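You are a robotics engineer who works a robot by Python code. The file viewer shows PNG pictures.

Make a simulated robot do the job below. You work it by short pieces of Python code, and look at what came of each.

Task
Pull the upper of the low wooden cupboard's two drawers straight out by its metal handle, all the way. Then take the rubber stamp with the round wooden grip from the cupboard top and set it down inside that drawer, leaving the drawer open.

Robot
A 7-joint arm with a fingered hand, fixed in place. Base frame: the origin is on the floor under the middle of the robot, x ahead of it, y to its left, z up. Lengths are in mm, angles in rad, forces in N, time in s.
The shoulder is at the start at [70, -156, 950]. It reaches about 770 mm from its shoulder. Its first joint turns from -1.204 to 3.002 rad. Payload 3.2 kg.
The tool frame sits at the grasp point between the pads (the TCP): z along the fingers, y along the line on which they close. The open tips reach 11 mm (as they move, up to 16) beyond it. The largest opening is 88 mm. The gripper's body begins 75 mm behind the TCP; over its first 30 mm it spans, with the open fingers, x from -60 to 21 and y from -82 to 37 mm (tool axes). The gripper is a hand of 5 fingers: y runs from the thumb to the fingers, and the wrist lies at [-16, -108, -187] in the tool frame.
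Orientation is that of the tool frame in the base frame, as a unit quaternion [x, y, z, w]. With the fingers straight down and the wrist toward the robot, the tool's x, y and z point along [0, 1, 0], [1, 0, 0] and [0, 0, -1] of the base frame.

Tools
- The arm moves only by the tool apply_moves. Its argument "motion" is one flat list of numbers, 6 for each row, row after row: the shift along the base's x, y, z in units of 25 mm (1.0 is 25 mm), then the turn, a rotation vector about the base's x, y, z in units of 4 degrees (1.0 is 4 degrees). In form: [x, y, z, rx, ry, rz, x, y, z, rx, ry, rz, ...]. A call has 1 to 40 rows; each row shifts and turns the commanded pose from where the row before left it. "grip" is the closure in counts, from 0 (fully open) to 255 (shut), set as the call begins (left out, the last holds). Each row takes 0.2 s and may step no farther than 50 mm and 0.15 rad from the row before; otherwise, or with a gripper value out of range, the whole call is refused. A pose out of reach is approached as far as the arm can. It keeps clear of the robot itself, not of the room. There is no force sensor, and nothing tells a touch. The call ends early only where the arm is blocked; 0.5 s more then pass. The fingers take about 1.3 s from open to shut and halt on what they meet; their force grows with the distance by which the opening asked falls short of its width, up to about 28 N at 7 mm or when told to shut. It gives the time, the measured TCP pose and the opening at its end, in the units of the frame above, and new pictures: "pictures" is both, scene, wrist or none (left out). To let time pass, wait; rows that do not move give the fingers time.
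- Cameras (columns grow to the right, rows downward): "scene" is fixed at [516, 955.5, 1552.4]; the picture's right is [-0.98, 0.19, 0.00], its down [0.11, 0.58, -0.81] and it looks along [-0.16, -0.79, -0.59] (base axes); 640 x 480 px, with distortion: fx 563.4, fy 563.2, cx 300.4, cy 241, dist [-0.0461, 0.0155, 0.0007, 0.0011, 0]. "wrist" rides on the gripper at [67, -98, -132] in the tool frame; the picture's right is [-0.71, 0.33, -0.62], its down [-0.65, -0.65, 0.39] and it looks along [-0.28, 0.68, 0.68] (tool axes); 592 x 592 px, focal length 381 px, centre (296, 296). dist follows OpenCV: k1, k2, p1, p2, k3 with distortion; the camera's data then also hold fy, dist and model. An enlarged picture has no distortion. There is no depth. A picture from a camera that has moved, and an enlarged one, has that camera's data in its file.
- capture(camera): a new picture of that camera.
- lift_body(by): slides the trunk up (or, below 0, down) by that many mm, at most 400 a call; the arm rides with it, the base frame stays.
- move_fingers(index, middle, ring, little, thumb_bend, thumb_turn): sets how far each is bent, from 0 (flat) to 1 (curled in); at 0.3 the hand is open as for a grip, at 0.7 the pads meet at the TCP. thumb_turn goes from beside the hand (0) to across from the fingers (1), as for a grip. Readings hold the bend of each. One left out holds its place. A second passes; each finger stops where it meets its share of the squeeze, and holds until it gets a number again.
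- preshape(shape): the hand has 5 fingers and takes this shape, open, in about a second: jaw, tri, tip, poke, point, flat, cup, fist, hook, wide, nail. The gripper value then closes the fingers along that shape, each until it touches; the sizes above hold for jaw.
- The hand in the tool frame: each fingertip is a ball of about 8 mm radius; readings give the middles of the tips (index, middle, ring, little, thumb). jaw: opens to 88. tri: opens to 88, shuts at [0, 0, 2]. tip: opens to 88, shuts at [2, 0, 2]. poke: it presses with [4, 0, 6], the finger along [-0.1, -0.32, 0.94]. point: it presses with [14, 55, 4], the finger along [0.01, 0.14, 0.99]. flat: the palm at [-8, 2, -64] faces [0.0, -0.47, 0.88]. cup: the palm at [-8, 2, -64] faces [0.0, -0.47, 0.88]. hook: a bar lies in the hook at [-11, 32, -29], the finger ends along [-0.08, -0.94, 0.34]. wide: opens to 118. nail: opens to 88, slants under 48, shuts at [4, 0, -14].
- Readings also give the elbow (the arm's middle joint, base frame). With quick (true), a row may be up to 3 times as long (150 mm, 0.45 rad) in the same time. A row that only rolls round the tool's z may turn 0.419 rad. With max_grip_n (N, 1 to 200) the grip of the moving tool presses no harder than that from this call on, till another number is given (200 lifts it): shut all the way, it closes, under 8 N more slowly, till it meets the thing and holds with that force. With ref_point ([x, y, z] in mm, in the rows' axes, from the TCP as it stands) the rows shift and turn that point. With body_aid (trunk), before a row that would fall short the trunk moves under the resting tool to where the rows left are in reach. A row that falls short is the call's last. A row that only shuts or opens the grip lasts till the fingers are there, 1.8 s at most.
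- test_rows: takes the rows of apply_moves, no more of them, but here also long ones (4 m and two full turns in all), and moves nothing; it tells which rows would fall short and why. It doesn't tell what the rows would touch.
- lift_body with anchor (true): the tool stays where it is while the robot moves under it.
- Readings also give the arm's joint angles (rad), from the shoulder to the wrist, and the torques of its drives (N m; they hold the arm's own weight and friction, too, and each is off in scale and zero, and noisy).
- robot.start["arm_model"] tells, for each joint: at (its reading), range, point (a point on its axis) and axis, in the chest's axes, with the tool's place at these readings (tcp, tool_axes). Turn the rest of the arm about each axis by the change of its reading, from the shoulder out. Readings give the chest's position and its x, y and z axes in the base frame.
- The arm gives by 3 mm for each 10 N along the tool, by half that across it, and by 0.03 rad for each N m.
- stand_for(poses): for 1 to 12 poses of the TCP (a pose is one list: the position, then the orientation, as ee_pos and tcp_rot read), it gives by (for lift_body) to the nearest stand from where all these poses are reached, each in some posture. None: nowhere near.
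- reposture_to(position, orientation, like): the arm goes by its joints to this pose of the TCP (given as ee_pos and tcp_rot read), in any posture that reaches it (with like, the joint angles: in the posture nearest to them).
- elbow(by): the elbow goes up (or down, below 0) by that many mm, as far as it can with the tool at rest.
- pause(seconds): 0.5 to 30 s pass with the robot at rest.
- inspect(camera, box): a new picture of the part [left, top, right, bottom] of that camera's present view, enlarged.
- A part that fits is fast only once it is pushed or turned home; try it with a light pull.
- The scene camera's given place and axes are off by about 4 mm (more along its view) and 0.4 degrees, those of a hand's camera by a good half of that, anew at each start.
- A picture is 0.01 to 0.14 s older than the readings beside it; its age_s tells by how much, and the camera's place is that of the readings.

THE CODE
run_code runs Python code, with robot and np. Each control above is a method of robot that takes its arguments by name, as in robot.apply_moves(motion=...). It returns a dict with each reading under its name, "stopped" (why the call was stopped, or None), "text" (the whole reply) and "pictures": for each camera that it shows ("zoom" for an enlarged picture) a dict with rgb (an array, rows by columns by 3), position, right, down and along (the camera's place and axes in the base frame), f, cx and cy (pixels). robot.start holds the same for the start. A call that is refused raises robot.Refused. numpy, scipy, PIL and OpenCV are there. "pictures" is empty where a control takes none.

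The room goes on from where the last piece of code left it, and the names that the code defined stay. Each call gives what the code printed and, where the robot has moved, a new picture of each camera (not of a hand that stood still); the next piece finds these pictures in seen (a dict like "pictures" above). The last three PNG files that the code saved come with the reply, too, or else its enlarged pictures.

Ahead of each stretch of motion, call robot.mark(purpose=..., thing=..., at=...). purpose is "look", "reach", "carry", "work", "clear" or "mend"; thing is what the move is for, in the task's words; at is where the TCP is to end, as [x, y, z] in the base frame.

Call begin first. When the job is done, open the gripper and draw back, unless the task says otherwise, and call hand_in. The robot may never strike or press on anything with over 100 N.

Request:
begin()

```text
The code runs in /workdir/runs/start0.
time: 0.0
ee_pos: [364.8, 145.4, 1002.3]
tcp_rot: [0.707, 0.707, 0.0, 0.0]
gripper_width: 87.8
shape: jaw
bend: [0.3, 0.3, 0.3, 0.3, 0.3, 0.98]
fingertips: [[8.7, 49.5, -0.8], [-9.5, 51.9, 3.0], [-28.7, 50.7, -1.0], [-46.2, 47.0, -19.9], [0.4, -52.2, 1.0]]
joint angles: [2.555, 0.164, 1.501, 1.653, 1.904, 1.532, -1.67]
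joint torques: [7.07, 3.17, 4.5, -4.1, -0.85, -0.14, 0.06]
elbow: [209.8, -168.7, 1157.7]
trunk travel left (down, up): [-575.0, 265.0]
chest position: [0.5, 0.2, 949.4]
chest axes: [[1.0, 0.0, -0.0003], [0.0, 1.0, 0.0003], [0.0003, -0.0003, 1.0]]
at 0 s; pictures: scene, wrist
```

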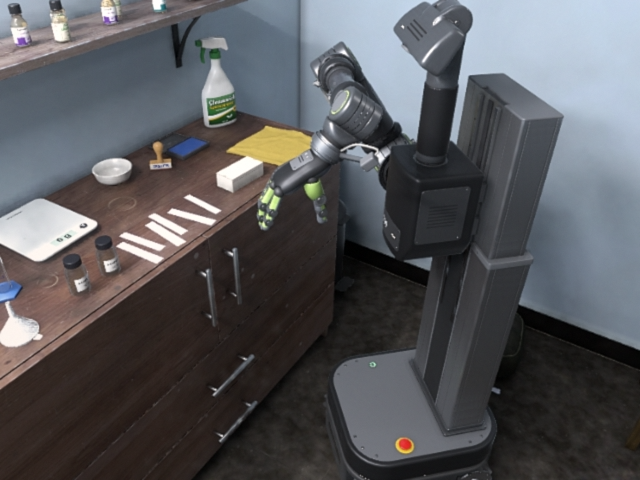

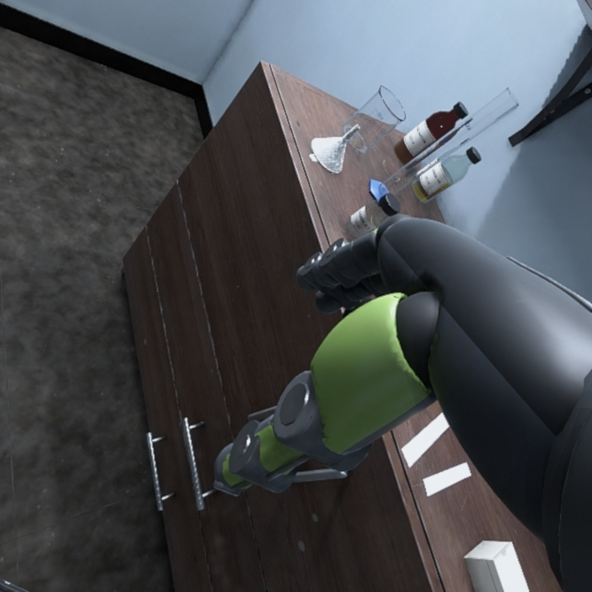

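```python
import json
print(robot.start.keys())
for k,v in robot.start.items():
    if k not in('pictures','text'): print(k,v)
for c,p in robot.start['pictures'].items():
    print(c,{k:v for k,v in p.items() if k!='rgb'})
from PIL import Image
a=robot.inspect(camera='scene',box=[180,330,300,460])
print(a['text'])
b=robot.inspect(camera='scene',box=[120,120,220,195])
c=robot.inspect(camera='wrist',box=[120,400,240,530])
```

```text
dict_keys(['stopped', 'text', 'time', 'ee_pos', 'tcp_rot', 'gripper_width', 'shape', 'bend', 'fingertips', 'joint angles', 'joint torques', 'elbow', 'trunk travel left (down, up)', 'chest position', 'chest axes', 'pictures', 'arm_model'])
stopped None
time 0.0
ee_pos [364.8, 145.4, 1002.3]
tcp_rot [0.707, 0.707, 0.0, 0.0]
gripper_width 87.8
shape jaw
bend [0.3, 0.3, 0.3, 0.3, 0.3, 0.98]
fingertips [[8.7, 49.5, -0.8], [-9.5, 51.9, 3.0], [-28.7, 50.7, -1.0], [-46.2, 47.0, -19.9], [0.4, -52.2, 1.0]]
joint angles [2.555, 0.164, 1.501, 1.653, 1.904, 1.532, -1.67]
joint torques [7.07, 3.17, 4.5, -4.1, -0.85, -0.14, 0.06]
elbow [209.8, -168.7, 1157.7]
trunk travel left (down, up) [-575.0, 265.0]
chest position [0.5, 0.2, 949.4]
chest axes [[1.0, 0.0, -0.0003], [0.0, 1.0, 0.0003], [0.0003, -0.0003, 1.0]]
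arm_model {'at': [2.55586, 0.16389, 1.50098, 1.65335, 1.90328, 1.53153, -1.6708], 'range': [[-1.15192, 2.96706], [-0.40143, 2.56563], [-2.56563, 2.56563], [0.03491, 2.51327], [-2.86234, 2.86234], [-2.00713, 2.00713], [-3.00197, 3.00197]], 'point': [[69.7, -89.8, 0.3], [69.7, -155.4, 0.3], [110.3, -167.5, 61.6], [209.3, -168.2, 207.4], [234.8, -74.2, 233.5], [255.9, 130.3, 239.4], [289.1, 130.3, 195.5]], 'axis': [[0.0, -1.0, 0.0003], [0.8335, -0.0002, -0.5525], [0.5451, -0.1629, 0.8224], [-0.8252, 0.0689, 0.5606], [0.1025, 0.9943, 0.0287], [-0.7944, 0.0992, -0.5993], [0.6023, 0.0003, -0.7983]], 'slides': [False, False, False, False, False, False, False], 'tcp': [363.8, 146.6, 52.6], 'tool_axes': [[-0.0006, 1.0, -0.0001], [1.0, 0.0006, 0.0006], [0.0006, -0.0001, -1.0]]}
scene {'position': array([ 516. ,  955.5, 1552.4]), 'right': array([-0.981 ,  0.1939,  0.    ]), 'down': array([ 0.1142,  0.5776, -0.8083]), 'along': array([-0.1568, -0.793 , -0.5887]), 'f': 563.4, 'cx': 300.4, 'cy': 241.0, 'fy': 563.2, 'dist': array([-0.0461,  0.0155,  0.0007,  0.0011,  0.    ]), 'model': 'radial', 'age_s': 0.015}
wrist {'position': array([ 266.8,  213.4, 1132.3]), 'right': array([ 0.3338, -0.7063,  0.6242]), 'down': array([-0.6517, -0.6513, -0.3887]), 'along': array([ 0.6811, -0.2771, -0.6777]), 'f': 381.4, 'cx': 296.0, 'cy': 296.0, 'age_s': 0.024}
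3.64 times; it has an f, cx and cy of its own
at 0 s; pictures: 002_zoom.png, 003_zoom.png, 004_zoom.png
```

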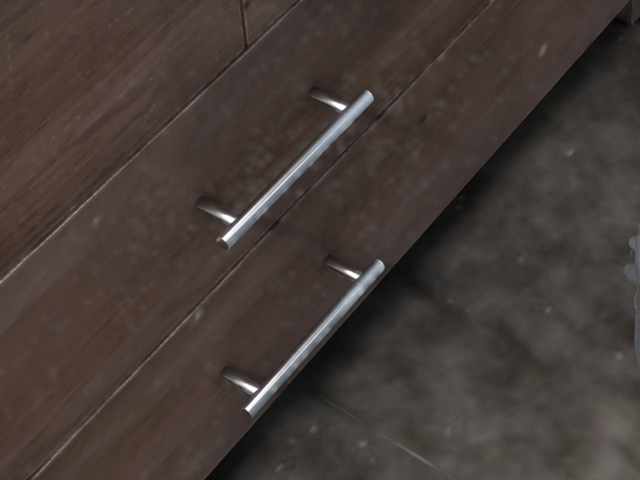

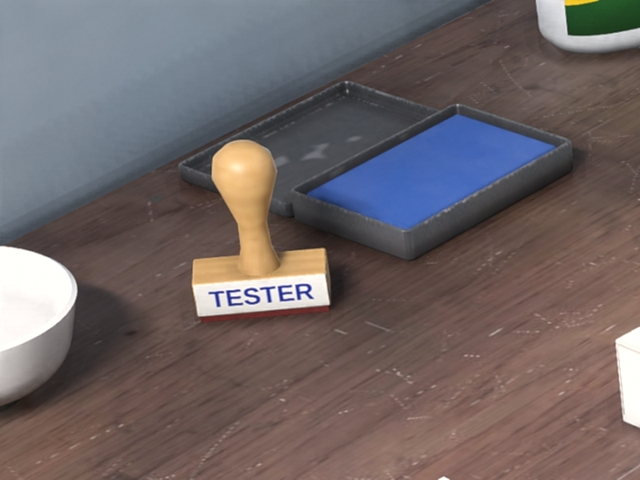

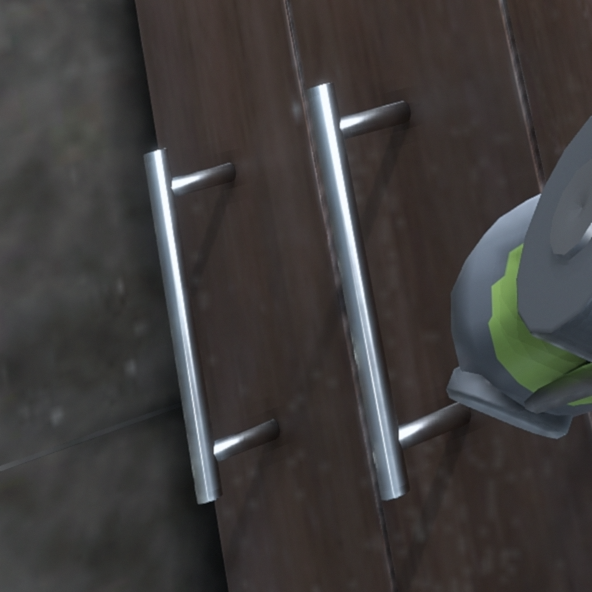

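```python
import cv2
from scipy.spatial.transform import Rotation as R
np.set_printoptions(precision=3,suppress=True)
def ray(p,u,v):
    fx=p['f'];fy=p.get('fy',fx)
    if 'dist' in p and p['dist'] is not None:
        K=np.array([[fx,0,p['cx']],[0,fy,p['cy']],[0,0,1]])
        x,y=cv2.undistortPoints(np.array([[[u,v]]],float),K,np.array(p['dist']))[0,0]
    else:
        x=(u-p['cx'])/fx;y=(v-p['cy'])/fy
    d=np.array(p['along'])+x*np.array(p['right'])+y*np.array(p['down'])
    return np.array(p['position'],float),d/np.linalg.norm(d)
def tri(*obs):
    A=np.zeros((3,3));B=np.zeros(3);rs=[ray(*o) for o in obs]
    for o,d in rs:
        M=np.eye(3)-np.outer(d,d);A+=M;B+=M@o
    x=np.linalg.solve(A,B)
    return x,np.array([np.linalg.norm(np.cross(x-o,d)) for o,d in rs])
def onplane(p,u,v,n,c):
    o,d=ray(p,u,v);n=np.array(n,float);t=(c-n@o)/(n@d);return o+t*d
def onz(p,u,v,z): return onplane(p,u,v,[0,0,1],z)
def proj(p,X):
    X=np.array(X,float)-p['position'];z=X@p['along'];x=X@p['right']/z;y=X@p['down']/z
    if 'dist' in p and p['dist'] is not None:
        k1,k2,p1,p2,k3=p['dist'];r=x*x+y*y;s=1+k1*r+k2*r*r+k3*r**3
        x,y=x*s+2*p1*x*y+p2*(r+2*x*x),y*s+p1*(r+2*y*y)+2*p2*x*y
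    return np.array([p['cx']+p['f']*x,p['cy']+p.get('fy',p['f'])*y])
A=a['pictures']['zoom'];B=b['pictures']['zoom'];C=c['pictures']['zoom']
for p in(A,B,C): print({k:v for k,v in p.items() if k!='rgb'})
print('up near end',tri((A,223,243),(C,318,88)))
print('up far end',tri((A,368,95),(C,396,494)))
print('up post near',tri((A,200,203),(C,407,111)))
print('up post far',tri((A,311,92),(C,468,411)))
print('lo near end',tri((A,249,412),(C,154,152)))
print('lo far end',tri((A,379,265),(C,208,499)))
print('lo post near',tri((A,225,373),(C,232,172)))
print('lo post far',tri((A,327,261),(C,277,429)))
S0=robot.start['pictures']['scene'];W0=robot.start['pictures']['wrist']
Image.fromarray(S0['rgb']).resize((1280,960),Image.LANCZOS).save('s0.png')
Image.fromarray(W0['rgb']).resize((1184,1184),Image.LANCZOS).save('w0.png')
```

```text
{'position': array([ 516. ,  955.5, 1552.4]), 'right': array([-0.981,  0.194,  0.   ]), 'down': array([ 0.114,  0.578, -0.808]), 'along': array([-0.157, -0.793, -0.589]), 'f': 2052.2, 'cx': 542.1, 'cy': -324.7, 'age_s': 0.015}
{'position': array([ 516. ,  955.5, 1552.4]), 'right': array([-0.981,  0.194,  0.   ]), 'down': array([ 0.114,  0.578, -0.808]), 'along': array([-0.157, -0.793, -0.589]), 'f': 3558.5, 'cx': 1148.4, 'cy': 770.9, 'age_s': 0.015}
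{'position': array([ 266.8,  213.4, 1132.3]), 'right': array([ 0.334, -0.706,  0.624]), 'down': array([-0.652, -0.651, -0.389]), 'along': array([ 0.681, -0.277, -0.678]), 'f': 1736.8, 'cx': 824.2, 'cy': -473.6, 'age_s': 0.024}
up near end (array([554.432,  -3.774, 376.242]), array([1.474, 1.474]))
up far end (array([ 437.324, -123.152,  375.588]), array([0.388, 0.388]))
up post near (array([569.066, -45.327, 374.027]), array([0.446, 0.446]))
up post far (array([ 479.605, -138.222,  371.87 ]), array([0.147, 0.147]))
lo near end (array([553.377,  -2.322, 179.193]), array([0.728, 0.728]))
lo far end (array([ 437.718, -123.416,  172.648]), array([1.146, 1.146]))
lo post near (array([569.026, -45.266, 172.369]), array([0.846, 0.846]))
lo post far (array([ 479.477, -138.465,  169.597]), array([0.542, 0.542]))
at 0 s; pictures: s0.png, w0.png
```

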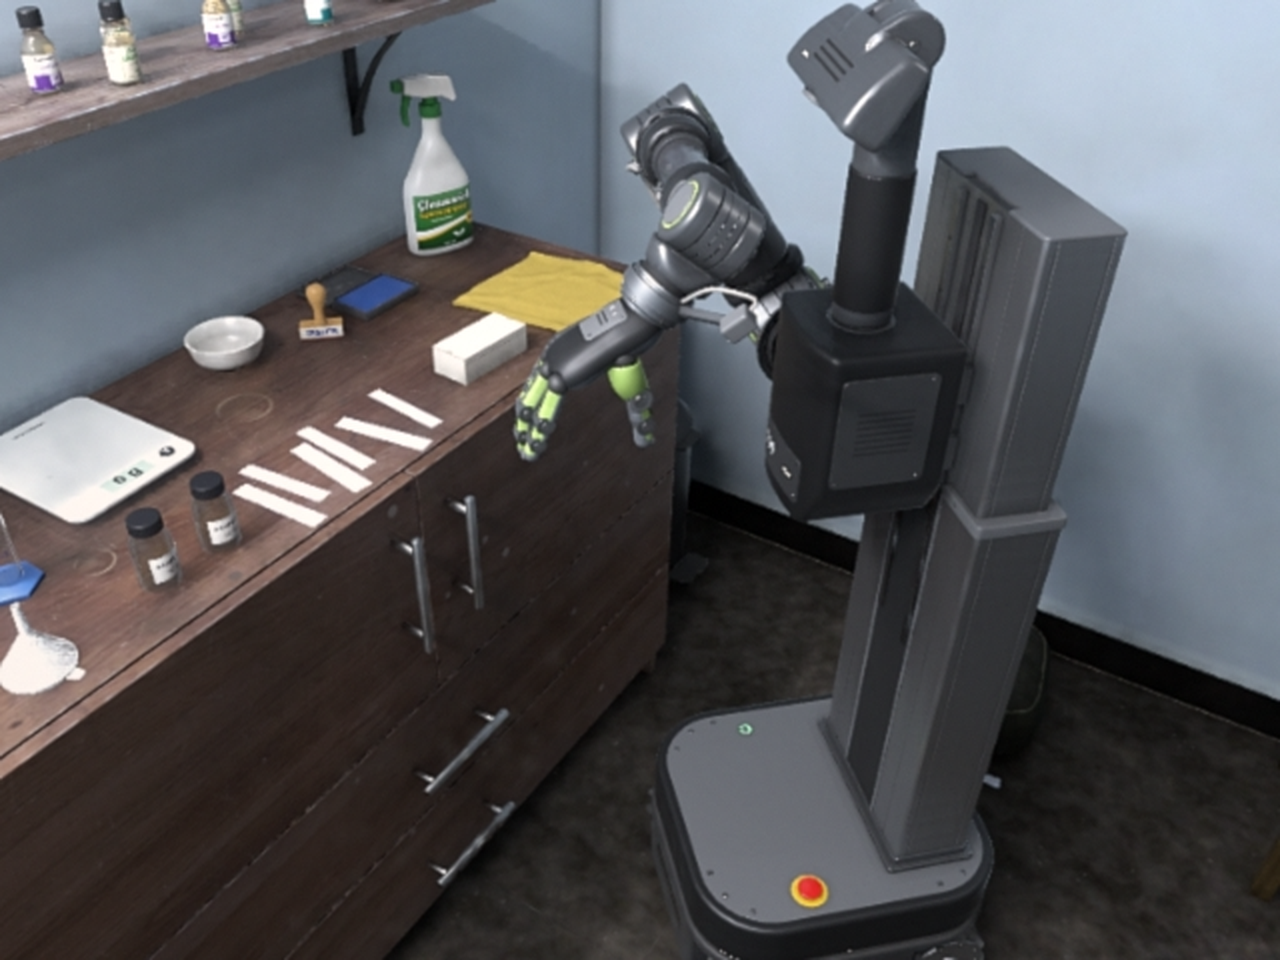

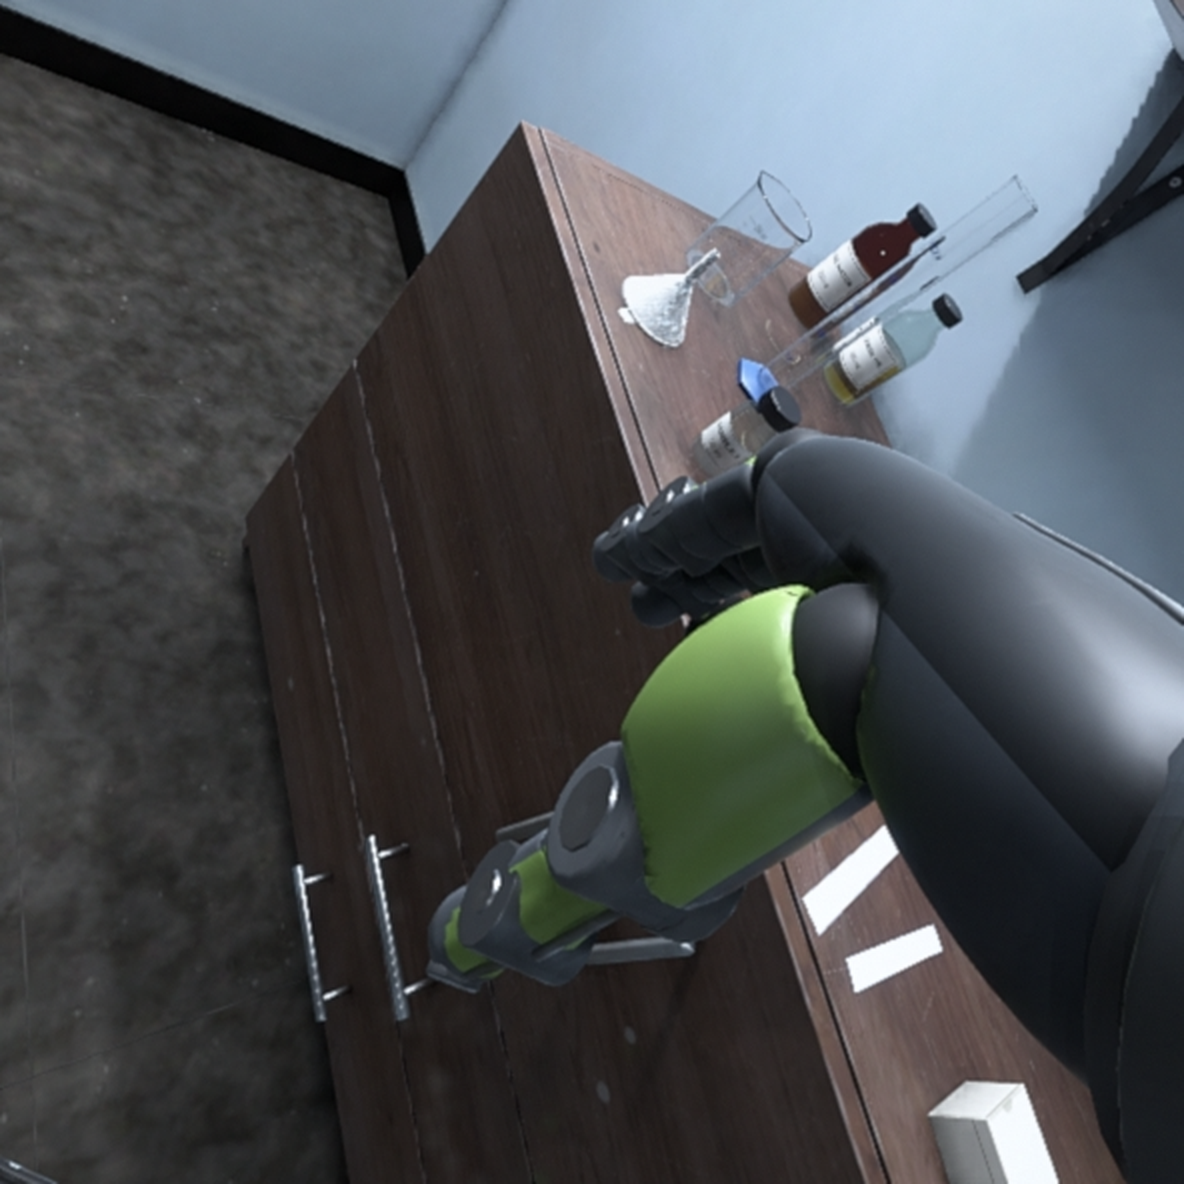

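```python
d=robot.inspect(camera='scene',box=[160,140,280,230])['pictures']['zoom']
e=robot.inspect(camera='wrist',box=[390,400,590,592])['pictures']['zoom']
f=robot.inspect(camera='scene',box=[0,230,160,350])['pictures']['zoom']
```

```text
at 0 s; pictures: 005_zoom.png, 006_zoom.png, 007_zoom.png
```

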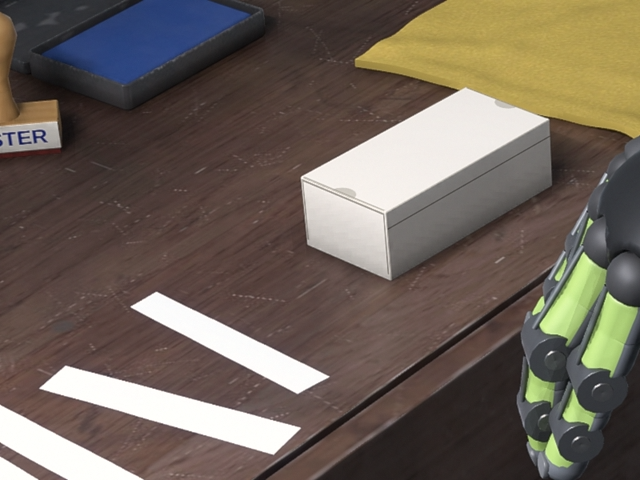

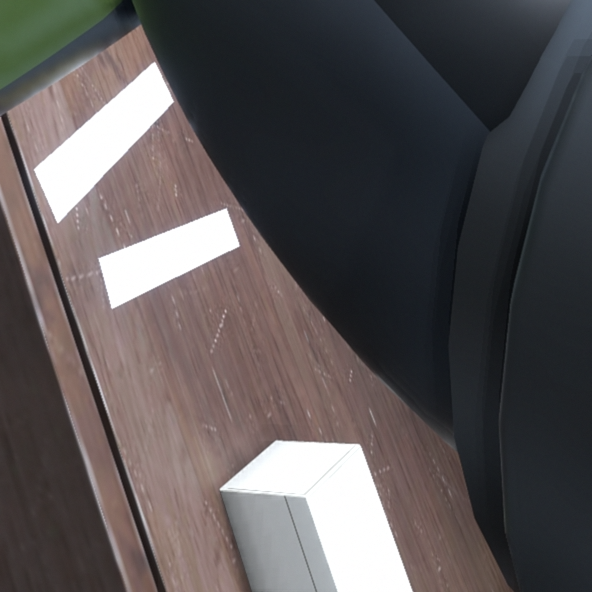

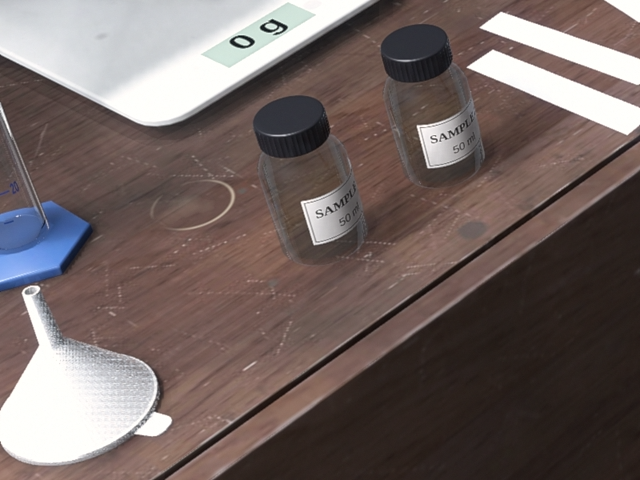

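```python
prs=[((329,377),(112,308)),((298,393),(99,259)),((156,292),(239,245)),((131,307),(227,209)),((300,428),(58,222)),((275,453),(34,171)),((65,366),(173,100)),((39,388),(155,63)),((390,280),(221,490)),((307,245),(277,440)),((302,179),(359,444)),((386,213),(305,496))]
for s,w in prs: print(tri((d,*s),(e,*w)))
print('funnel tip',tri((f,31,290),(W0,716/2,255/2)))
```

```text
(array([ 481.923, -194.837,  816.627]), array([0.53, 0.53]))
(array([ 496.638, -183.076,  817.158]), array([0.297, 0.297]))
(array([ 555.831, -281.895,  818.069]), array([0.397, 0.397]))
(array([ 567.804, -270.452,  818.372]), array([0.602, 0.602]))
(array([ 497.872, -155.426,  816.707]), array([0.33, 0.33]))
(array([ 509.942, -136.604,  817.202]), array([0.025, 0.025]))
(array([ 598.654, -223.847,  818.348]), array([0.14, 0.14]))
(array([ 610.445, -209.063,  817.37 ]), array([0.1, 0.1]))
(array([ 446.468, -273.988,  816.996]), array([0.803, 0.803]))
(array([ 482.65 , -312.823,  818.118]), array([0.965, 0.965]))
(array([ 481.861, -310.717,  855.585]), array([1.053, 1.053]))
(array([ 445.843, -271.33 ,  854.7  ]), array([0.605, 0.605]))
funnel tip (array([877.443, 150.212, 892.724]), array([2.002, 2.002]))
at 0 s; pictures: none, as the robot has not moved
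```

```python
ZT=817.5
print('stamp front bottom',onz(B,201,321,ZT),onz(B,329,310,ZT))
p1=onz(B,201,321,ZT);p2=onz(B,329,310,ZT)
dv=(p2-p1)/np.linalg.norm(p2-p1);nv=np.array([dv[1],-dv[0],0]);print(dv,nv,np.linalg.norm(p2-p1))
for uv in[(195,286),(328,273),(197,316),(331,304)]: print('face',onplane(B,*uv,nv,nv@p1))
zt=onplane(B,195,286,nv,nv@p1)[2]
cs=[onz(B,*uv,zt) for uv in[(193,286),(329,273),(326,249),(193,260)]]
print(np.array(cs));cc=np.mean(cs,0);print('center',cc)
for uv in[(244,171),(212,171),(277,171),(244,140),(253,225),(239,228),(267,222),(259,262),(240,265),(279,260)]: print(uv,onplane(B,*uv,nv,nv@cc))
# cupboard edges
for uv in [(0,775),(415,476),(630,330)]: print('front edge',onz(S0,uv[0]/2,uv[1]/2,ZT))
for uv in [(188,480),(640,166)]: print('front edge f',onz(f,*uv,ZT))
for uv in [(523,123),(860,1140)]: print('front edge w',onz(W0,uv[0]/2,uv[1]/2,ZT))
for uv in [(480,225),(100,388),(620,262)]: print('back edge',onz(S0,uv[0]/2,uv[1]/2,ZT))
```

```text
stamp front bottom [ 651.859 -430.668  817.5  ] [ 598.446 -429.945  817.5  ]
[-1.     0.014  0.   ] [0.014 1.    0.   ] 53.417669957822355
face [ 651.772 -430.667  834.212]
face [ 596.525 -429.919  835.039]
face [ 653.13  -430.685  820.028]
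face [ 597.238 -429.928  820.272]
[[ 652.599 -430.83   834.212]
 [ 596.202 -431.434  834.212]
 [ 597.219 -453.716  834.212]
 [ 653.038 -454.565  834.212]]
center [ 624.764 -442.636  834.212]
(244, 171) [ 625.022 -442.64   879.208]
(212, 171) [ 637.937 -442.814  880.371]
(277, 171) [ 611.657 -442.459  878.004]
(244, 140) [ 622.967 -442.612  893.228]
(253, 225) [ 624.983 -442.639  854.079]
(239, 228) [ 630.9   -442.719  853.222]
(267, 222) [ 619.063 -442.559  854.936]
(259, 262) [ 625.023 -442.64   836.577]
(240, 265) [ 633.034 -442.748  835.915]
(279, 260) [ 616.659 -442.526  836.73 ]
front edge [887.137 272.309 817.5  ]
front edge [521.834 -85.939 817.5  ]
front edge [ 213.071 -371.754  817.5  ]
front edge f [823.301 201.808 817.5  ]
front edge f [626.01   14.626 817.5  ]
front edge w [935.338 332.432 817.5  ]
front edge w [ 407.715 -210.442  817.5  ]
back edge [ 375.16  -767.274  817.5  ]
back edge [ 903.211 -356.139  817.5  ]
back edge [ 181.645 -585.602  817.5  ]
at 0 s; pictures: none, as the robot has not moved
```

```python
for z in(200,250,300):
    print(z,[onz(S0,u/2,v/2,z)[:2].round() for u,v in[(665,760),(690,718),(830,698),(700,880),(760,922),(930,908),(985,860),(820,722),(890,868),(972,852)]])
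# line fits of long horizontal edges
g=robot.inspect(camera='scene',box=[0,220,240,400])['pictures']['zoom']
h=robot.inspect(camera='scene',box=[90,250,370,480])['pictures']['zoom']
i_=robot.inspect(camera='wrist',box=[100,40,400,340])['pictures']['zoom']
```

```text
200 [array([ 200., -140.]), array([ 140., -215.]), array([ -93., -212.]), array([203.,  74.]), array([141., 152.]), array([-90., 178.]), array([-198.,  123.]), array([ -59., -167.]), array([-62., 108.]), array([-186.,  107.])]
250 [array([ 211., -100.]), array([ 154., -172.]), array([ -70., -169.]), array([214., 107.]), array([155., 182.]), array([-68., 207.]), array([-172.,  153.]), array([ -38., -125.]), array([-41., 139.]), array([-160.,  138.])]
300 [array([223., -59.]), array([ 168., -129.]), array([ -48., -126.]), array([226., 139.]), array([169., 212.]), array([-45., 236.]), array([-145.,  184.]), array([-16., -84.]), array([-19., 171.]), array([-134.,  169.])]
at 0 s; pictures: 008_zoom.png, 009_zoom.png, 010_zoom.png
```

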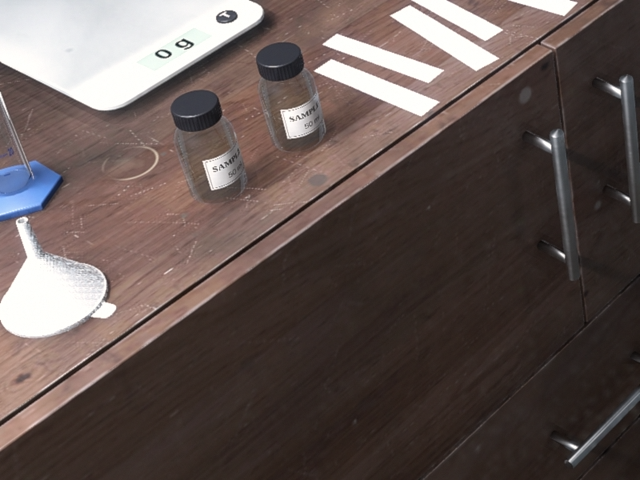

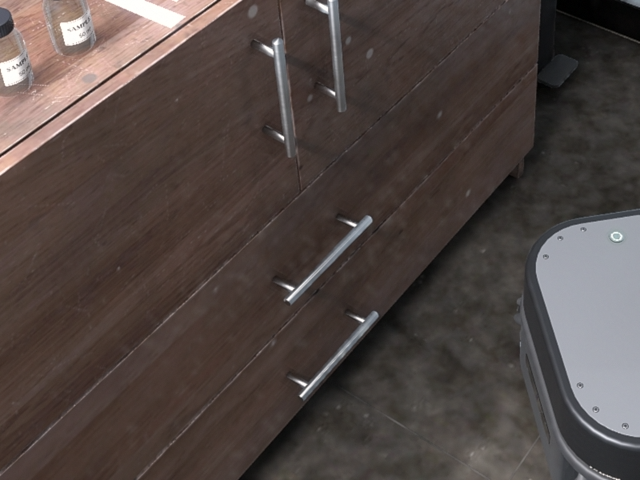

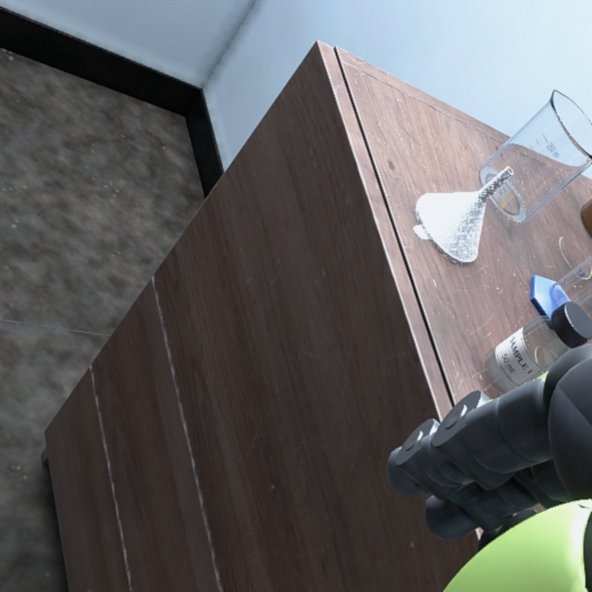

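```python
def ang(p,q): v=p-q; return np.degrees(np.arctan2(v[1],v[0]))
ps=[onz(g,0,426,ZT),onz(g,540,43,ZT),onz(g,596,0,ZT),onz(d,548,277,ZT),onz(d,249,478,ZT)]
print(np.array(ps),ang(ps[0],ps[2]),ang(ps[0],ps[3]))
pw=[onz(i_,335,49,ZT),onz(i_,453,403,ZT),onz(e,4,117,ZT),onz(e,161,590,ZT)]
print(np.array(pw),ang(pw[0],pw[3]),ang(pw[2],pw[3]))
yaw=np.radians(45.7-90)
U=np.array([np.cos(yaw),np.sin(yaw),0]);L=np.array([-U[1],U[0],0]);K=np.array([0,0,1.])
def ulz(p): p=np.array(p);return np.array([p@U,p@L,p[2]])
FR=U@np.array([524.3,-91.8,0]);print(U,L,FR)
for uv in[(301,190),(0,474),(506,2),(138,478),(537,64),(240,478),(533,145)]: print('h',ulz(onplane(h,*uv,U,FR)))
for uv in[(153,279),(220,590),(91,366),(131,590),(45,432),(318,41)]: print('w',ulz(onplane(i_,*uv,U,FR)))
for uv in[(278,40),(292,155),(341,110)]: print('doorhandle',ulz(onplane(h,*uv,U,FR-40)))
print('stamp',ulz(cc))
def Rtool(th,psi=0):
    th=np.radians(th);z=np.cos(th)*U-np.sin(th)*K;y=np.sin(th)*U+np.cos(th)*K
    return R.from_rotvec(K*np.radians(psi))*R.from_matrix(np.c_[np.cross(y,z),y,z])
H=np.array([495.9,-63.5,375.])
for th in(30,40,50,60):
    Rt=Rtool(th);t=H-Rt.apply([-19,32,-29])
    poses=[list(t-U*s+K*dz)+list(Rt.as_quat()) for s,dz in[(0,50),(0,0),(150,0),(300,0),(380,0)]]
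    print(th,t,robot.stand_for(poses=poses)['text'])
```

```text
[[ 890.861  255.932  817.5  ]
 [ 533.723  -97.462  817.5  ]
 [ 480.863 -154.595  817.5  ]
 [ 372.58  -259.779  817.5  ]
 [ 522.218 -119.254  817.5  ]] 45.0368859656226 44.85756758423145
[[ 950.314  321.336  817.5  ]
 [ 708.042   74.9    817.5  ]
 [ 521.069 -113.481  817.5  ]
 [ 397.836 -238.461  817.5  ]] 45.377005699720705 45.40315193291212
[ 0.716 -0.698  0.   ] [0.698 0.716 0.   ] 439.352223483435
h [439.352 298.337 478.191]
h [439.352 760.652 482.744]
h [ 439.352 -196.117  462.515]
h [439.352 621.701 279.948]
h [ 439.352 -305.874  258.876]
h [439.352 479.477  79.663]
h [ 439.352 -304.856   66.894]
w [439.352 894.698 475.87 ]
w [439.352 518.757 471.82 ]
w [439.352 896.836 276.635]
w [439.352 584.584 270.982]
w [439.352 896.926  82.488]
w [439.352 896.052 815.573]
doorhandle [399.352 346.167 771.418]
doorhandle [399.352 346.512 600.84 ]
doorhandle [399.352 255.135 600.996]
stamp [756.283 119.553 834.212]
30 [515.693 -56.268 332.787] by: None
40 [510.348 -51.051 331.846] by: None
50 [504.967 -45.8   332.216] by: None
60 [499.714 -40.674 333.885] by: None
at 0 s; pictures: scene, wrist
```

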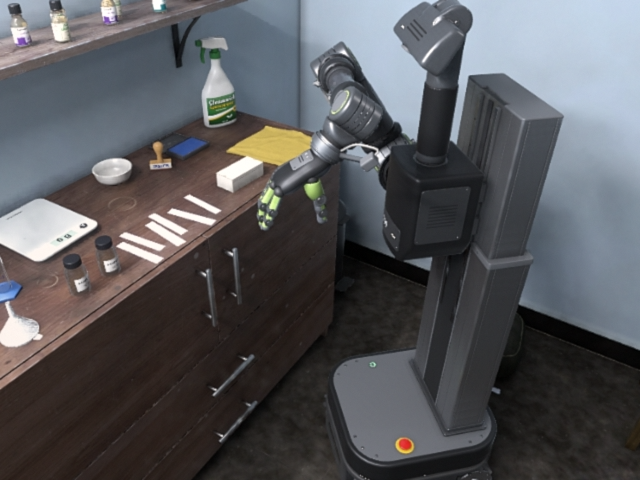

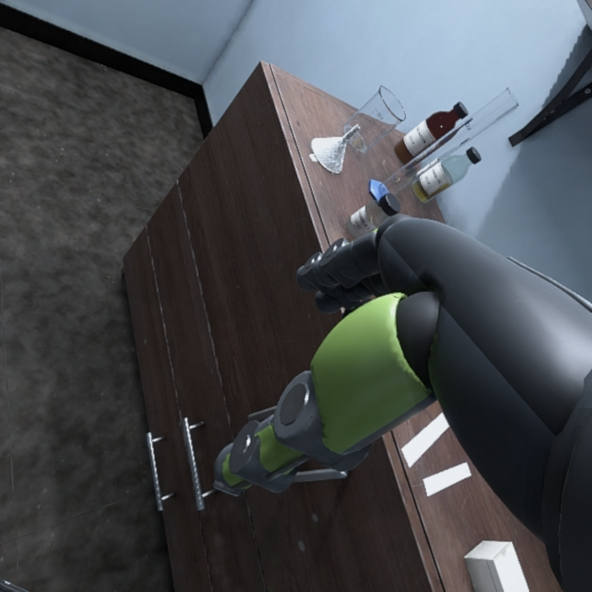

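```python
for th in(30,45,60,75,90):
    Rt=Rtool(th);t=H-Rt.apply([-19,32,-29])
    out=[]
    for s,dz in[(0,50),(0,0),(100,0),(150,0),(200,0),(250,0),(300,0),(350,0)]:
        r=robot.stand_for(poses=[list(t-U*s+K*dz)+list(Rt.as_quat())]);out.append(r.get('by'))
    print(th,out)
print(r)
```

```text
30 [-400.0, -400.0, -400.0, None, None, None, None, None]
45 [-300.0, -400.0, -300.0, None, None, None, None, None]
60 [-300.0, -300.0, -500.0, -300.0, None, None, None, None]
75 [-200.0, -300.0, -300.0, -300.0, -300.0, None, None, None]
90 [-200.0, -200.0, -200.0, -200.0, -200.0, -300.0, None, None]
{'stopped': None, 'text': 'by: None', 'by': None, 'pictures': {}}
at 0 s; pictures: scene, wrist
```

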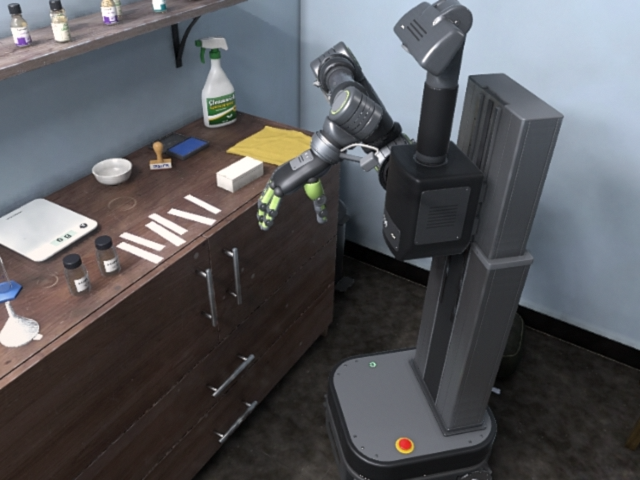

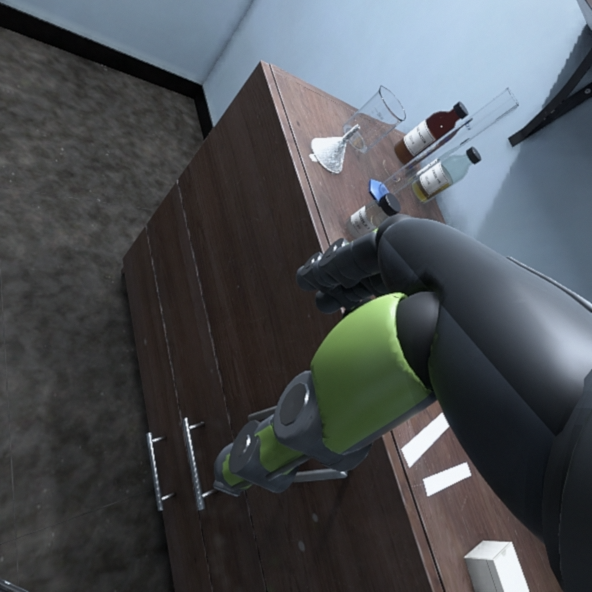

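```python
from scipy.optimize import least_squares
AM=robot.start['arm_model'];q0=np.array(AM['at']);PT=np.array(AM['point']);AX=np.array(AM['axis']);AX/=np.linalg.norm(AX,axis=1)[:,None];RG=np.array(AM['range'])
T0=np.array(AM['tcp']);R0=R.from_matrix(np.array(AM['tool_axes']).T).as_matrix()
def rotm(a,t):
    Kx=np.array([[0,-a[2],a[1]],[a[2],0,-a[0]],[-a[1],a[0],0]]);return np.eye(3)+np.sin(t)*Kx+(1-np.cos(t))*Kx@Kx
def fk(q):
    Rm=np.eye(3);t=np.zeros(3);pts=[]
    for i in range(7):
        pts.append(Rm@PT[i]+t);Ri=rotm(AX[i],q[i]-q0[i]);t=t+Rm@(PT[i]-Ri@PT[i]);Rm=Rm@Ri
    return Rm@T0+t,Rm@R0,np.array(pts)
def ik(p,Rt,cz,qi,w=0.5):
    p=np.array(p)-[0.5,0.2,cz];Rm=Rt.as_matrix()
    def f(q):
        a,b,_=fk(q);return np.r_[a-p,200*R.from_matrix(b@Rm.T).as_rotvec(),w*(q-qi)]
    s=least_squares(f,np.clip(qi,RG[:,0]+1e-3,RG[:,1]-1e-3),bounds=(RG[:,0],RG[:,1]));return s.x,np.linalg.norm(s.fun[:6])
def Rt2(th,ph=0,psi=0):  # ph: turn about tool y (fingers point to the left for ph>0)
    return Rtool(th,psi)*R.from_rotvec([0,np.radians(ph),0])
import time
t0=time.time()
for th in(75,90,105):
  for ph in(0,15,30):
    Rt=Rt2(th,ph);t=H-Rt.apply([-10,32,-29]);out=[]
    for s in(250,280,310,340,370):
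        r=robot.stand_for(poses=[list(t-U*s)+list(Rt.as_quat())]);out.append(r.get('by'))
    print(th,ph,out)
print(time.time()-t0)
```

```text
75 0 [None, None, None, None, None]
75 15 [-300.0, None, None, None, None]
75 30 [-200.0, -300.0, None, None, None]
90 0 [-200.0, None, None, None, None]
90 15 [-200.0, -200.0, -300.0, None, None]
90 30 [-200.0, -200.0, -200.0, None, None]
105 0 [-200.0, -200.0, -200.0, None, None]
105 15 [-100.0, -200.0, -200.0, -200.0, None]
105 30 [-100.0, -100.0, -200.0, -200.0, -500.0]
5.935651540756226
at 0 s; pictures: scene, wrist
```

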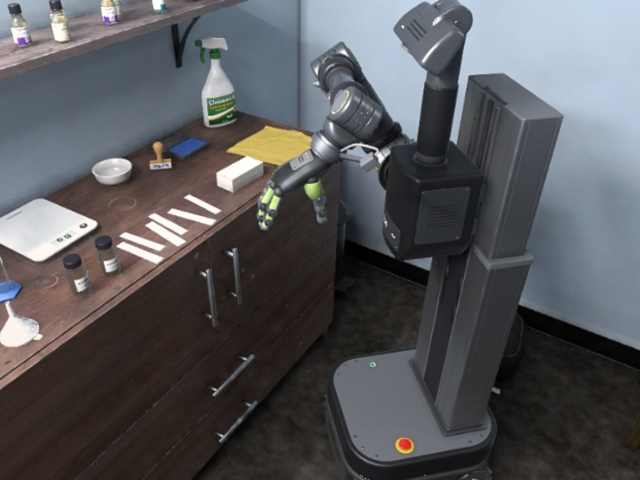

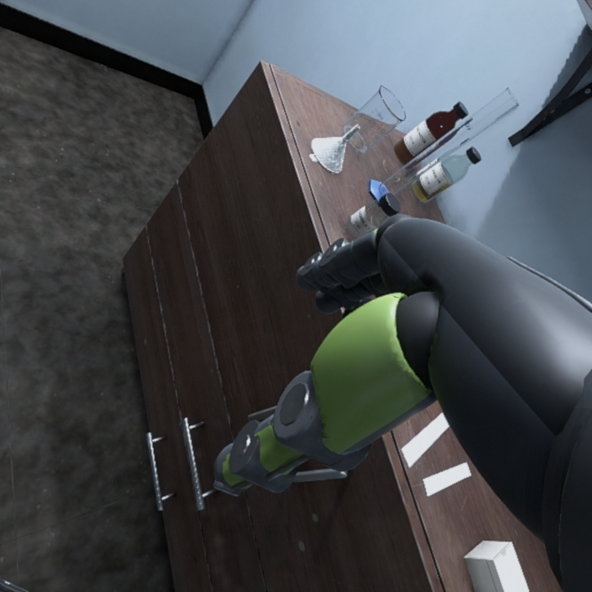

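```python
def rows_between(p0,R0_,p1,R1_,n=None,vmax=45,wmax=0.13):
    p0=np.array(p0,float);p1=np.array(p1,float)
    rv=(R1_*R0_.inv()).as_rotvec()
    if n is None: n=int(max(1,np.ceil(np.linalg.norm(p1-p0)/vmax),np.ceil(np.linalg.norm(rv)/wmax)))
    return [list(np.r_[(p1-p0)/n/25,np.degrees(rv)/n/4]) for _ in range(n)]
def flat(rows): return [float(x) for r in rows for x in r]
P0=np.array(robot.start['ee_pos']);RS=R.from_quat(robot.start['tcp_rot'])
for th in(70,80):
  for ph in(20,30,40):
    Rt=Rt2(th,ph);t=H-Rt.apply([-10,0,-8]);out=[]
    for s in(0,250,280,310,340,370):
        r=robot.stand_for(poses=[list(t-U*s)+list(Rt.as_quat())]);out.append(r.get('by'))
    print(th,ph,out)
Rt=Rt2(80,30);t=H-Rt.apply([-10,0,-8])
for by in(-100,-150,-200,-250,-300):
    tt=t-K*by
    rows=rows_between(P0,RS,tt+K*80-U*30,Rt,n=8)+rows_between(tt+K*80-U*30,Rt,tt,Rt,n=2)+rows_between(tt,Rt,tt-U*380,Rt,n=19)
    r=robot.test_rows(motion=flat(rows));print(by,r['text'])
print(r.keys())
```

```text
70 20 [-200.0, -200.0, -200.0, None, None, None]
70 30 [-200.0, -200.0, -200.0, -200.0, None, None]
70 40 [-200.0, -200.0, -200.0, -200.0, -300.0, None]
80 20 [-200.0, -200.0, -200.0, -500.0, None, None]
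80 30 [-200.0, -200.0, -200.0, -200.0, -500.0, None]
80 40 [-200.0, -200.0, -200.0, -200.0, -200.0, -200.0]
-100 would fall short: row 25, 26, 27, 28, 29 (row 25: the arm would meet the robot's body; short by 20.0 mm and 0.0 rad; no clear posture reaches the last pose from here; it does with the tool turned by [0.279, 0.349, 0.262] rad about the base axes; with body_aid the robot looks for a place from which the rows are in reach)
fingertips at the last pose, as now bent (base frame): [[272.0, 184.0, 487.0], [265.0, 170.0, 475.0], [253.0, 158.0, 469.0], [231.0, 143.0, 476.0], [196.0, 248.0, 462.0]]
-150 would fall short: row 26, 27, 28, 29 (row 26: the arm would meet the robot's body; short by 10.0 mm and 0.0 rad; no clear posture reaches the last pose from here; it does with the tool turned by [0.14, 0.175, 0.122] rad about the base axes; with body_aid the robot looks for a place from which the rows are in reach)
fingertips at the last pose, as now bent (base frame): [[272.0, 184.0, 537.0], [265.0, 170.0, 524.0], [253.0, 158.0, 519.0], [231.0, 143.0, 525.0], [196.0, 248.0, 512.0]]
-200 would fall short: row 26, 27, 28, 29 (row 26: the arm would meet the robot's body; short by 4.0 mm and 0.0 rad; no clear posture reaches the last pose from here; it does with the tool turned by [0.14, 0.175, 0.122] rad about the base axes; with body_aid the robot looks for a place from which the rows are in reach)
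fingertips at the last pose, as now bent (base frame): [[272.0, 184.0, 587.0], [265.0, 170.0, 575.0], [253.0, 158.0, 569.0], [231.0, 143.0, 576.0], [196.0, 248.0, 562.0]]
-250 would fall short: row 26, 27, 28, 29 (row 26: the arm would meet the robot's body; short by 8.0 mm and 0.0 rad; no clear posture reaches the last pose from here; it does with the tool turned by [0.227, 0.0, 0.122] rad about the base axes; with body_aid the robot looks for a place from which the rows are in reach)
fingertips at the last pose, as now bent (base frame): [[272.0, 184.0, 637.0], [265.0, 170.0, 624.0], [253.0, 158.0, 619.0], [231.0, 143.0, 625.0], [196.0, 248.0, 612.0]]
-300 would fall short: row 26, 27, 28, 29 (row 26: the arm would meet the robot's body; short by 19.0 mm and 0.0 rad; no clear posture reaches the last pose from here; it does with the tool turned by [0.14, 0.175, 0.122] rad about the base axes; with body_aid the robot looks for a place from which the rows are in reach)
fingertips at the last pose, as now bent (base frame): [[272.0, 184.0, 687.0], [265.0, 170.0, 675.0], [253.0, 158.0, 669.0], [231.0, 143.0, 676.0], [196.0, 248.0, 662.0]]
dict_keys(['stopped', 'text', 'would fall short', 'fingertips at the last pose, as now bent (base frame)', 'pictures'])
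at 0 s; pictures: scene, wrist
```

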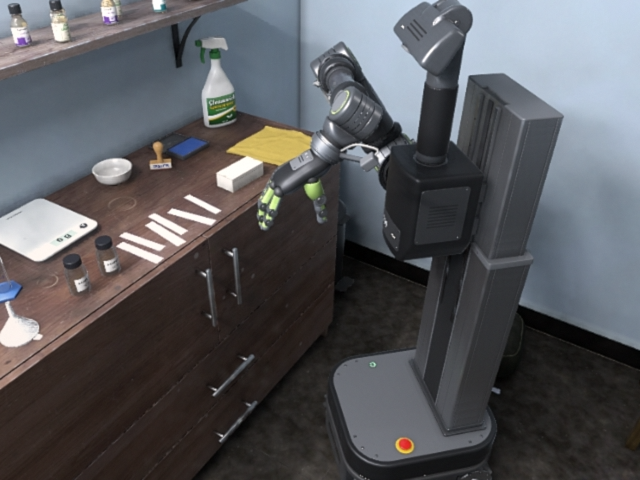

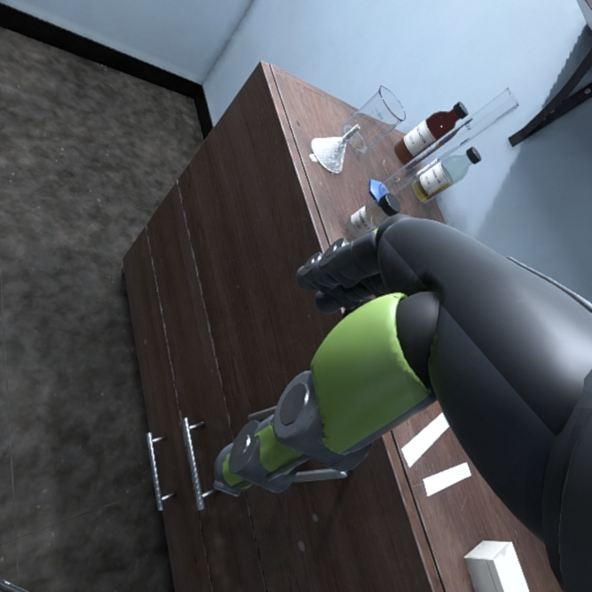

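```python
j=robot.inspect(camera='scene',box=[240,120,390,240])['pictures']['zoom']
im=j['rgb'].copy()
for ft in robot.start['fingertips']:
    uv=proj(j,P0+RS.apply(ft));cv2.circle(im,tuple(int(x) for x in uv),3,(255,0,0),-1)
for y in range(-80,81,20):
  for z in range(-120,21,20):
    uv=proj(j,P0+RS.apply([17,y,z]));cv2.circle(im,tuple(int(x) for x in uv),2 if (y,z)!=(0,0) else 4,(255,255,0) if y and z else (0,255,255),-1)
Image.fromarray(im).resize((1280,int(1280*im.shape[0]/im.shape[1])),Image.LANCZOS).save('hand.png')
```

```text
at 0 s; pictures: hand.png
```

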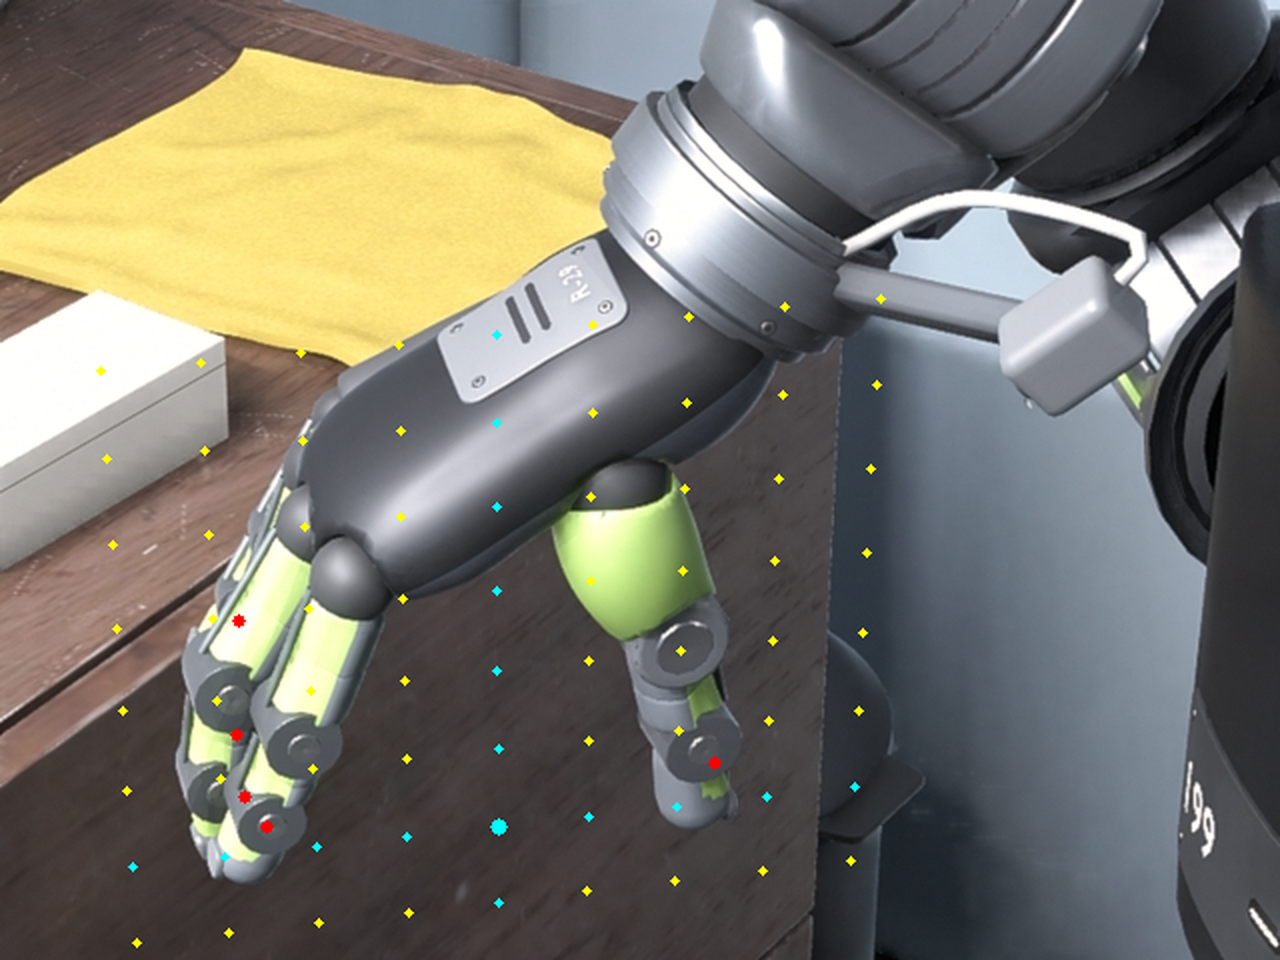

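```python
def grasp_pose(th,ph,lat=28,dep=9,Hc=None):
    Hc=H if Hc is None else Hc
    Rt=Rt2(th,ph);z0=Rtool(th).apply([0,0,1]);return Hc+L*lat+z0*dep,Rt
def path_rows(pts,rots):
    rows=[]
    for a_,b_,ra,rb in zip(pts[:-1],pts[1:],rots[:-1],rots[1:]):
        rows.append(list(np.r_[(np.array(b_)-a_)/25,np.degrees((rb*ra.inv()).as_rotvec())/4]))
    return rows
from scipy.spatial.transform import Slerp
def bez(cp,Ra,Rb,n,rot_end=0.9,rot_start=0.0):
    cp=np.array(cp,float);ts=np.linspace(0,1,400)
    from math import comb
    m=len(cp)-1;c=sum(comb(m,k)*((1-ts)**(m-k)*ts**k)[:,None]*cp[k] for k in range(m+1))
    s=np.r_[0,np.cumsum(np.linalg.norm(np.diff(c,axis=0),axis=1))];s/=s[-1]
    v=np.minimum(1,np.minimum((np.arange(n)+1)/2.5,(n-np.arange(n))/3.0));e=np.r_[0,np.cumsum(v)]/v.sum()
    pts=np.c_[[np.interp(e,s,c[:,k]) for k in range(3)]].T
    sl=Slerp([0,1],R.concatenate([Ra,Rb]));rots=[sl(float(np.clip((x-rot_start)/(rot_end-rot_start),0,1))) for x in e]
    return list(pts),rots
def sim(pts,rots,cz,q,show=2):
    for k,(p,r) in enumerate(zip(pts,rots)):
        q,err=ik(p,r,cz,q);el=fk(q)[2]+[0.5,0.2,cz]
        if k%show==0 or k==len(pts)-1: print(k,ulz(p).round(),q.round(2),round(err,1),'elbow',ulz(el[3]).round(),'wrist',ulz(el[5]).round())
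    return q
for th,ph in[(80,36),(80,40),(84,38)]:
    t,Rt=grasp_pose(th,ph);by=-200
    look=t+K*70-U*35
    pts,rots=bez([P0+K*by,P0+K*(by-230)+U*30,look-U*90+K*50,look],RS,Rt,14,rot_end=1.0)
    rows=path_rows(pts,rots);rows[0][2]+=0
    # emulate the lowered trunk: same relative rows from the start
    rows+=rows_between(look,Rt,t,Rt,n=2)+rows_between(t,Rt,t-U*380,Rt,n=19)
    print(th,ph,robot.test_rows(motion=flat(rows))['text'][:200])
t,Rt=grasp_pose(80,38);look=t+K*70-U*35
pts,rots=bez([P0+K*by,P0+K*(by-230)+U*30,look-U*90+K*50,look],RS,Rt,14,rot_end=1.0)
q=sim(pts+[t]+[t-U*s for s in range(40,361,40)],rots+[Rt]*10,949.4+by,q0.copy())
print(np.abs(np.array(path_rows(pts,rots))).max(0))
```

```text
80 36 would fall short: row 33, 35 (row 33: the arm would meet the robot's body; short by 20.0 mm and 0.0 rad; no clear posture reaches the last pose from here; it does with the tool turned by [0.122, 0.175
80 40 would fall short: row 33, 35 (row 33: the arm would meet the robot's body; short by 10.0 mm and 0.0 rad; no clear posture reaches the last pose from here; it does with the tool turned by [0.122, 0.157
84 38 would fall short: row 34, 35 (row 34: the arm would meet the robot's body; short by 19.0 mm and 0.0 rad; no clear posture reaches the last pose from here; it does with the tool turned by [0.14, 0.157,
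0 [160. 359. 802.] [ 2.56  0.17  1.5   1.66  1.9   1.53 -1.67] 0.0 elbow [268.  25. 957.] wrist [ 94. 272. 989.]
2 [166. 358. 760.] [ 2.54  0.21  1.44  1.83  1.82  1.43 -1.47] 0.0 elbow [278.  21. 953.] wrist [ 96. 264. 941.]
4 [181. 356. 689.] [ 2.52  0.22  1.31  2.06  1.64  1.3  -1.11] 0.0 elbow [286.  24. 947.] wrist [103. 250. 860.]
6 [204. 352. 621.] [ 2.46  0.18  1.15  2.21  1.38  1.22 -0.72] 0.0 elbow [290.  41. 936.] wrist [116. 236. 781.]
8 [237. 345. 557.] [ 2.34  0.11  0.96  2.27  1.08  1.22 -0.34] 0.0 elbow [298.  68. 912.] wrist [137. 222. 705.]
10 [280. 336. 501.] [ 2.17  0.08  0.76  2.24  0.8   1.27 -0.03] 0.0 elbow [314.  89. 874.] wrist [169. 210. 636.]
12 [335. 330. 455.] [2.01 0.1  0.58 2.13 0.56 1.28 0.19] 0.0 elbow [334.  95. 834.] wrist [211. 202. 578.]
14 [366. 329. 436.] [1.93 0.13 0.52 2.05 0.47 1.27 0.27] 0.0 elbow [344.  93. 815.] wrist [236. 201. 553.]
16 [361. 329. 366.] [1.68 0.05 0.47 1.84 0.38 1.29 0.33] 0.0 elbow [338. 112. 753.] wrist [231. 201. 483.]
18 [281. 329. 366.] [ 1.6  -0.08  0.58  1.87  0.49  1.49  0.33] 0.0 elbow [311. 136. 733.] wrist [151. 201. 483.]
20 [201. 329. 366.] [ 1.48 -0.24  0.68  1.82  0.58  1.66  0.31] 0.0 elbow [272. 157. 706.] wrist [ 71. 201. 483.]
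22 [121. 329. 366.] [ 1.3  -0.4   0.76  1.68  0.6   1.82  0.26] 0.0 elbow [227. 165. 671.] wrist [ -9. 201. 483.]
24 [ 41. 329. 366.] [ 0.84 -0.4   0.93  1.46  0.18  2.   -0.06] 0.0 elbow [186. 129. 590.] wrist [-89. 201. 483.]
[0.745 0.88  1.413 0.658 0.485 0.804]
at 0 s; pictures: scene, wrist
```

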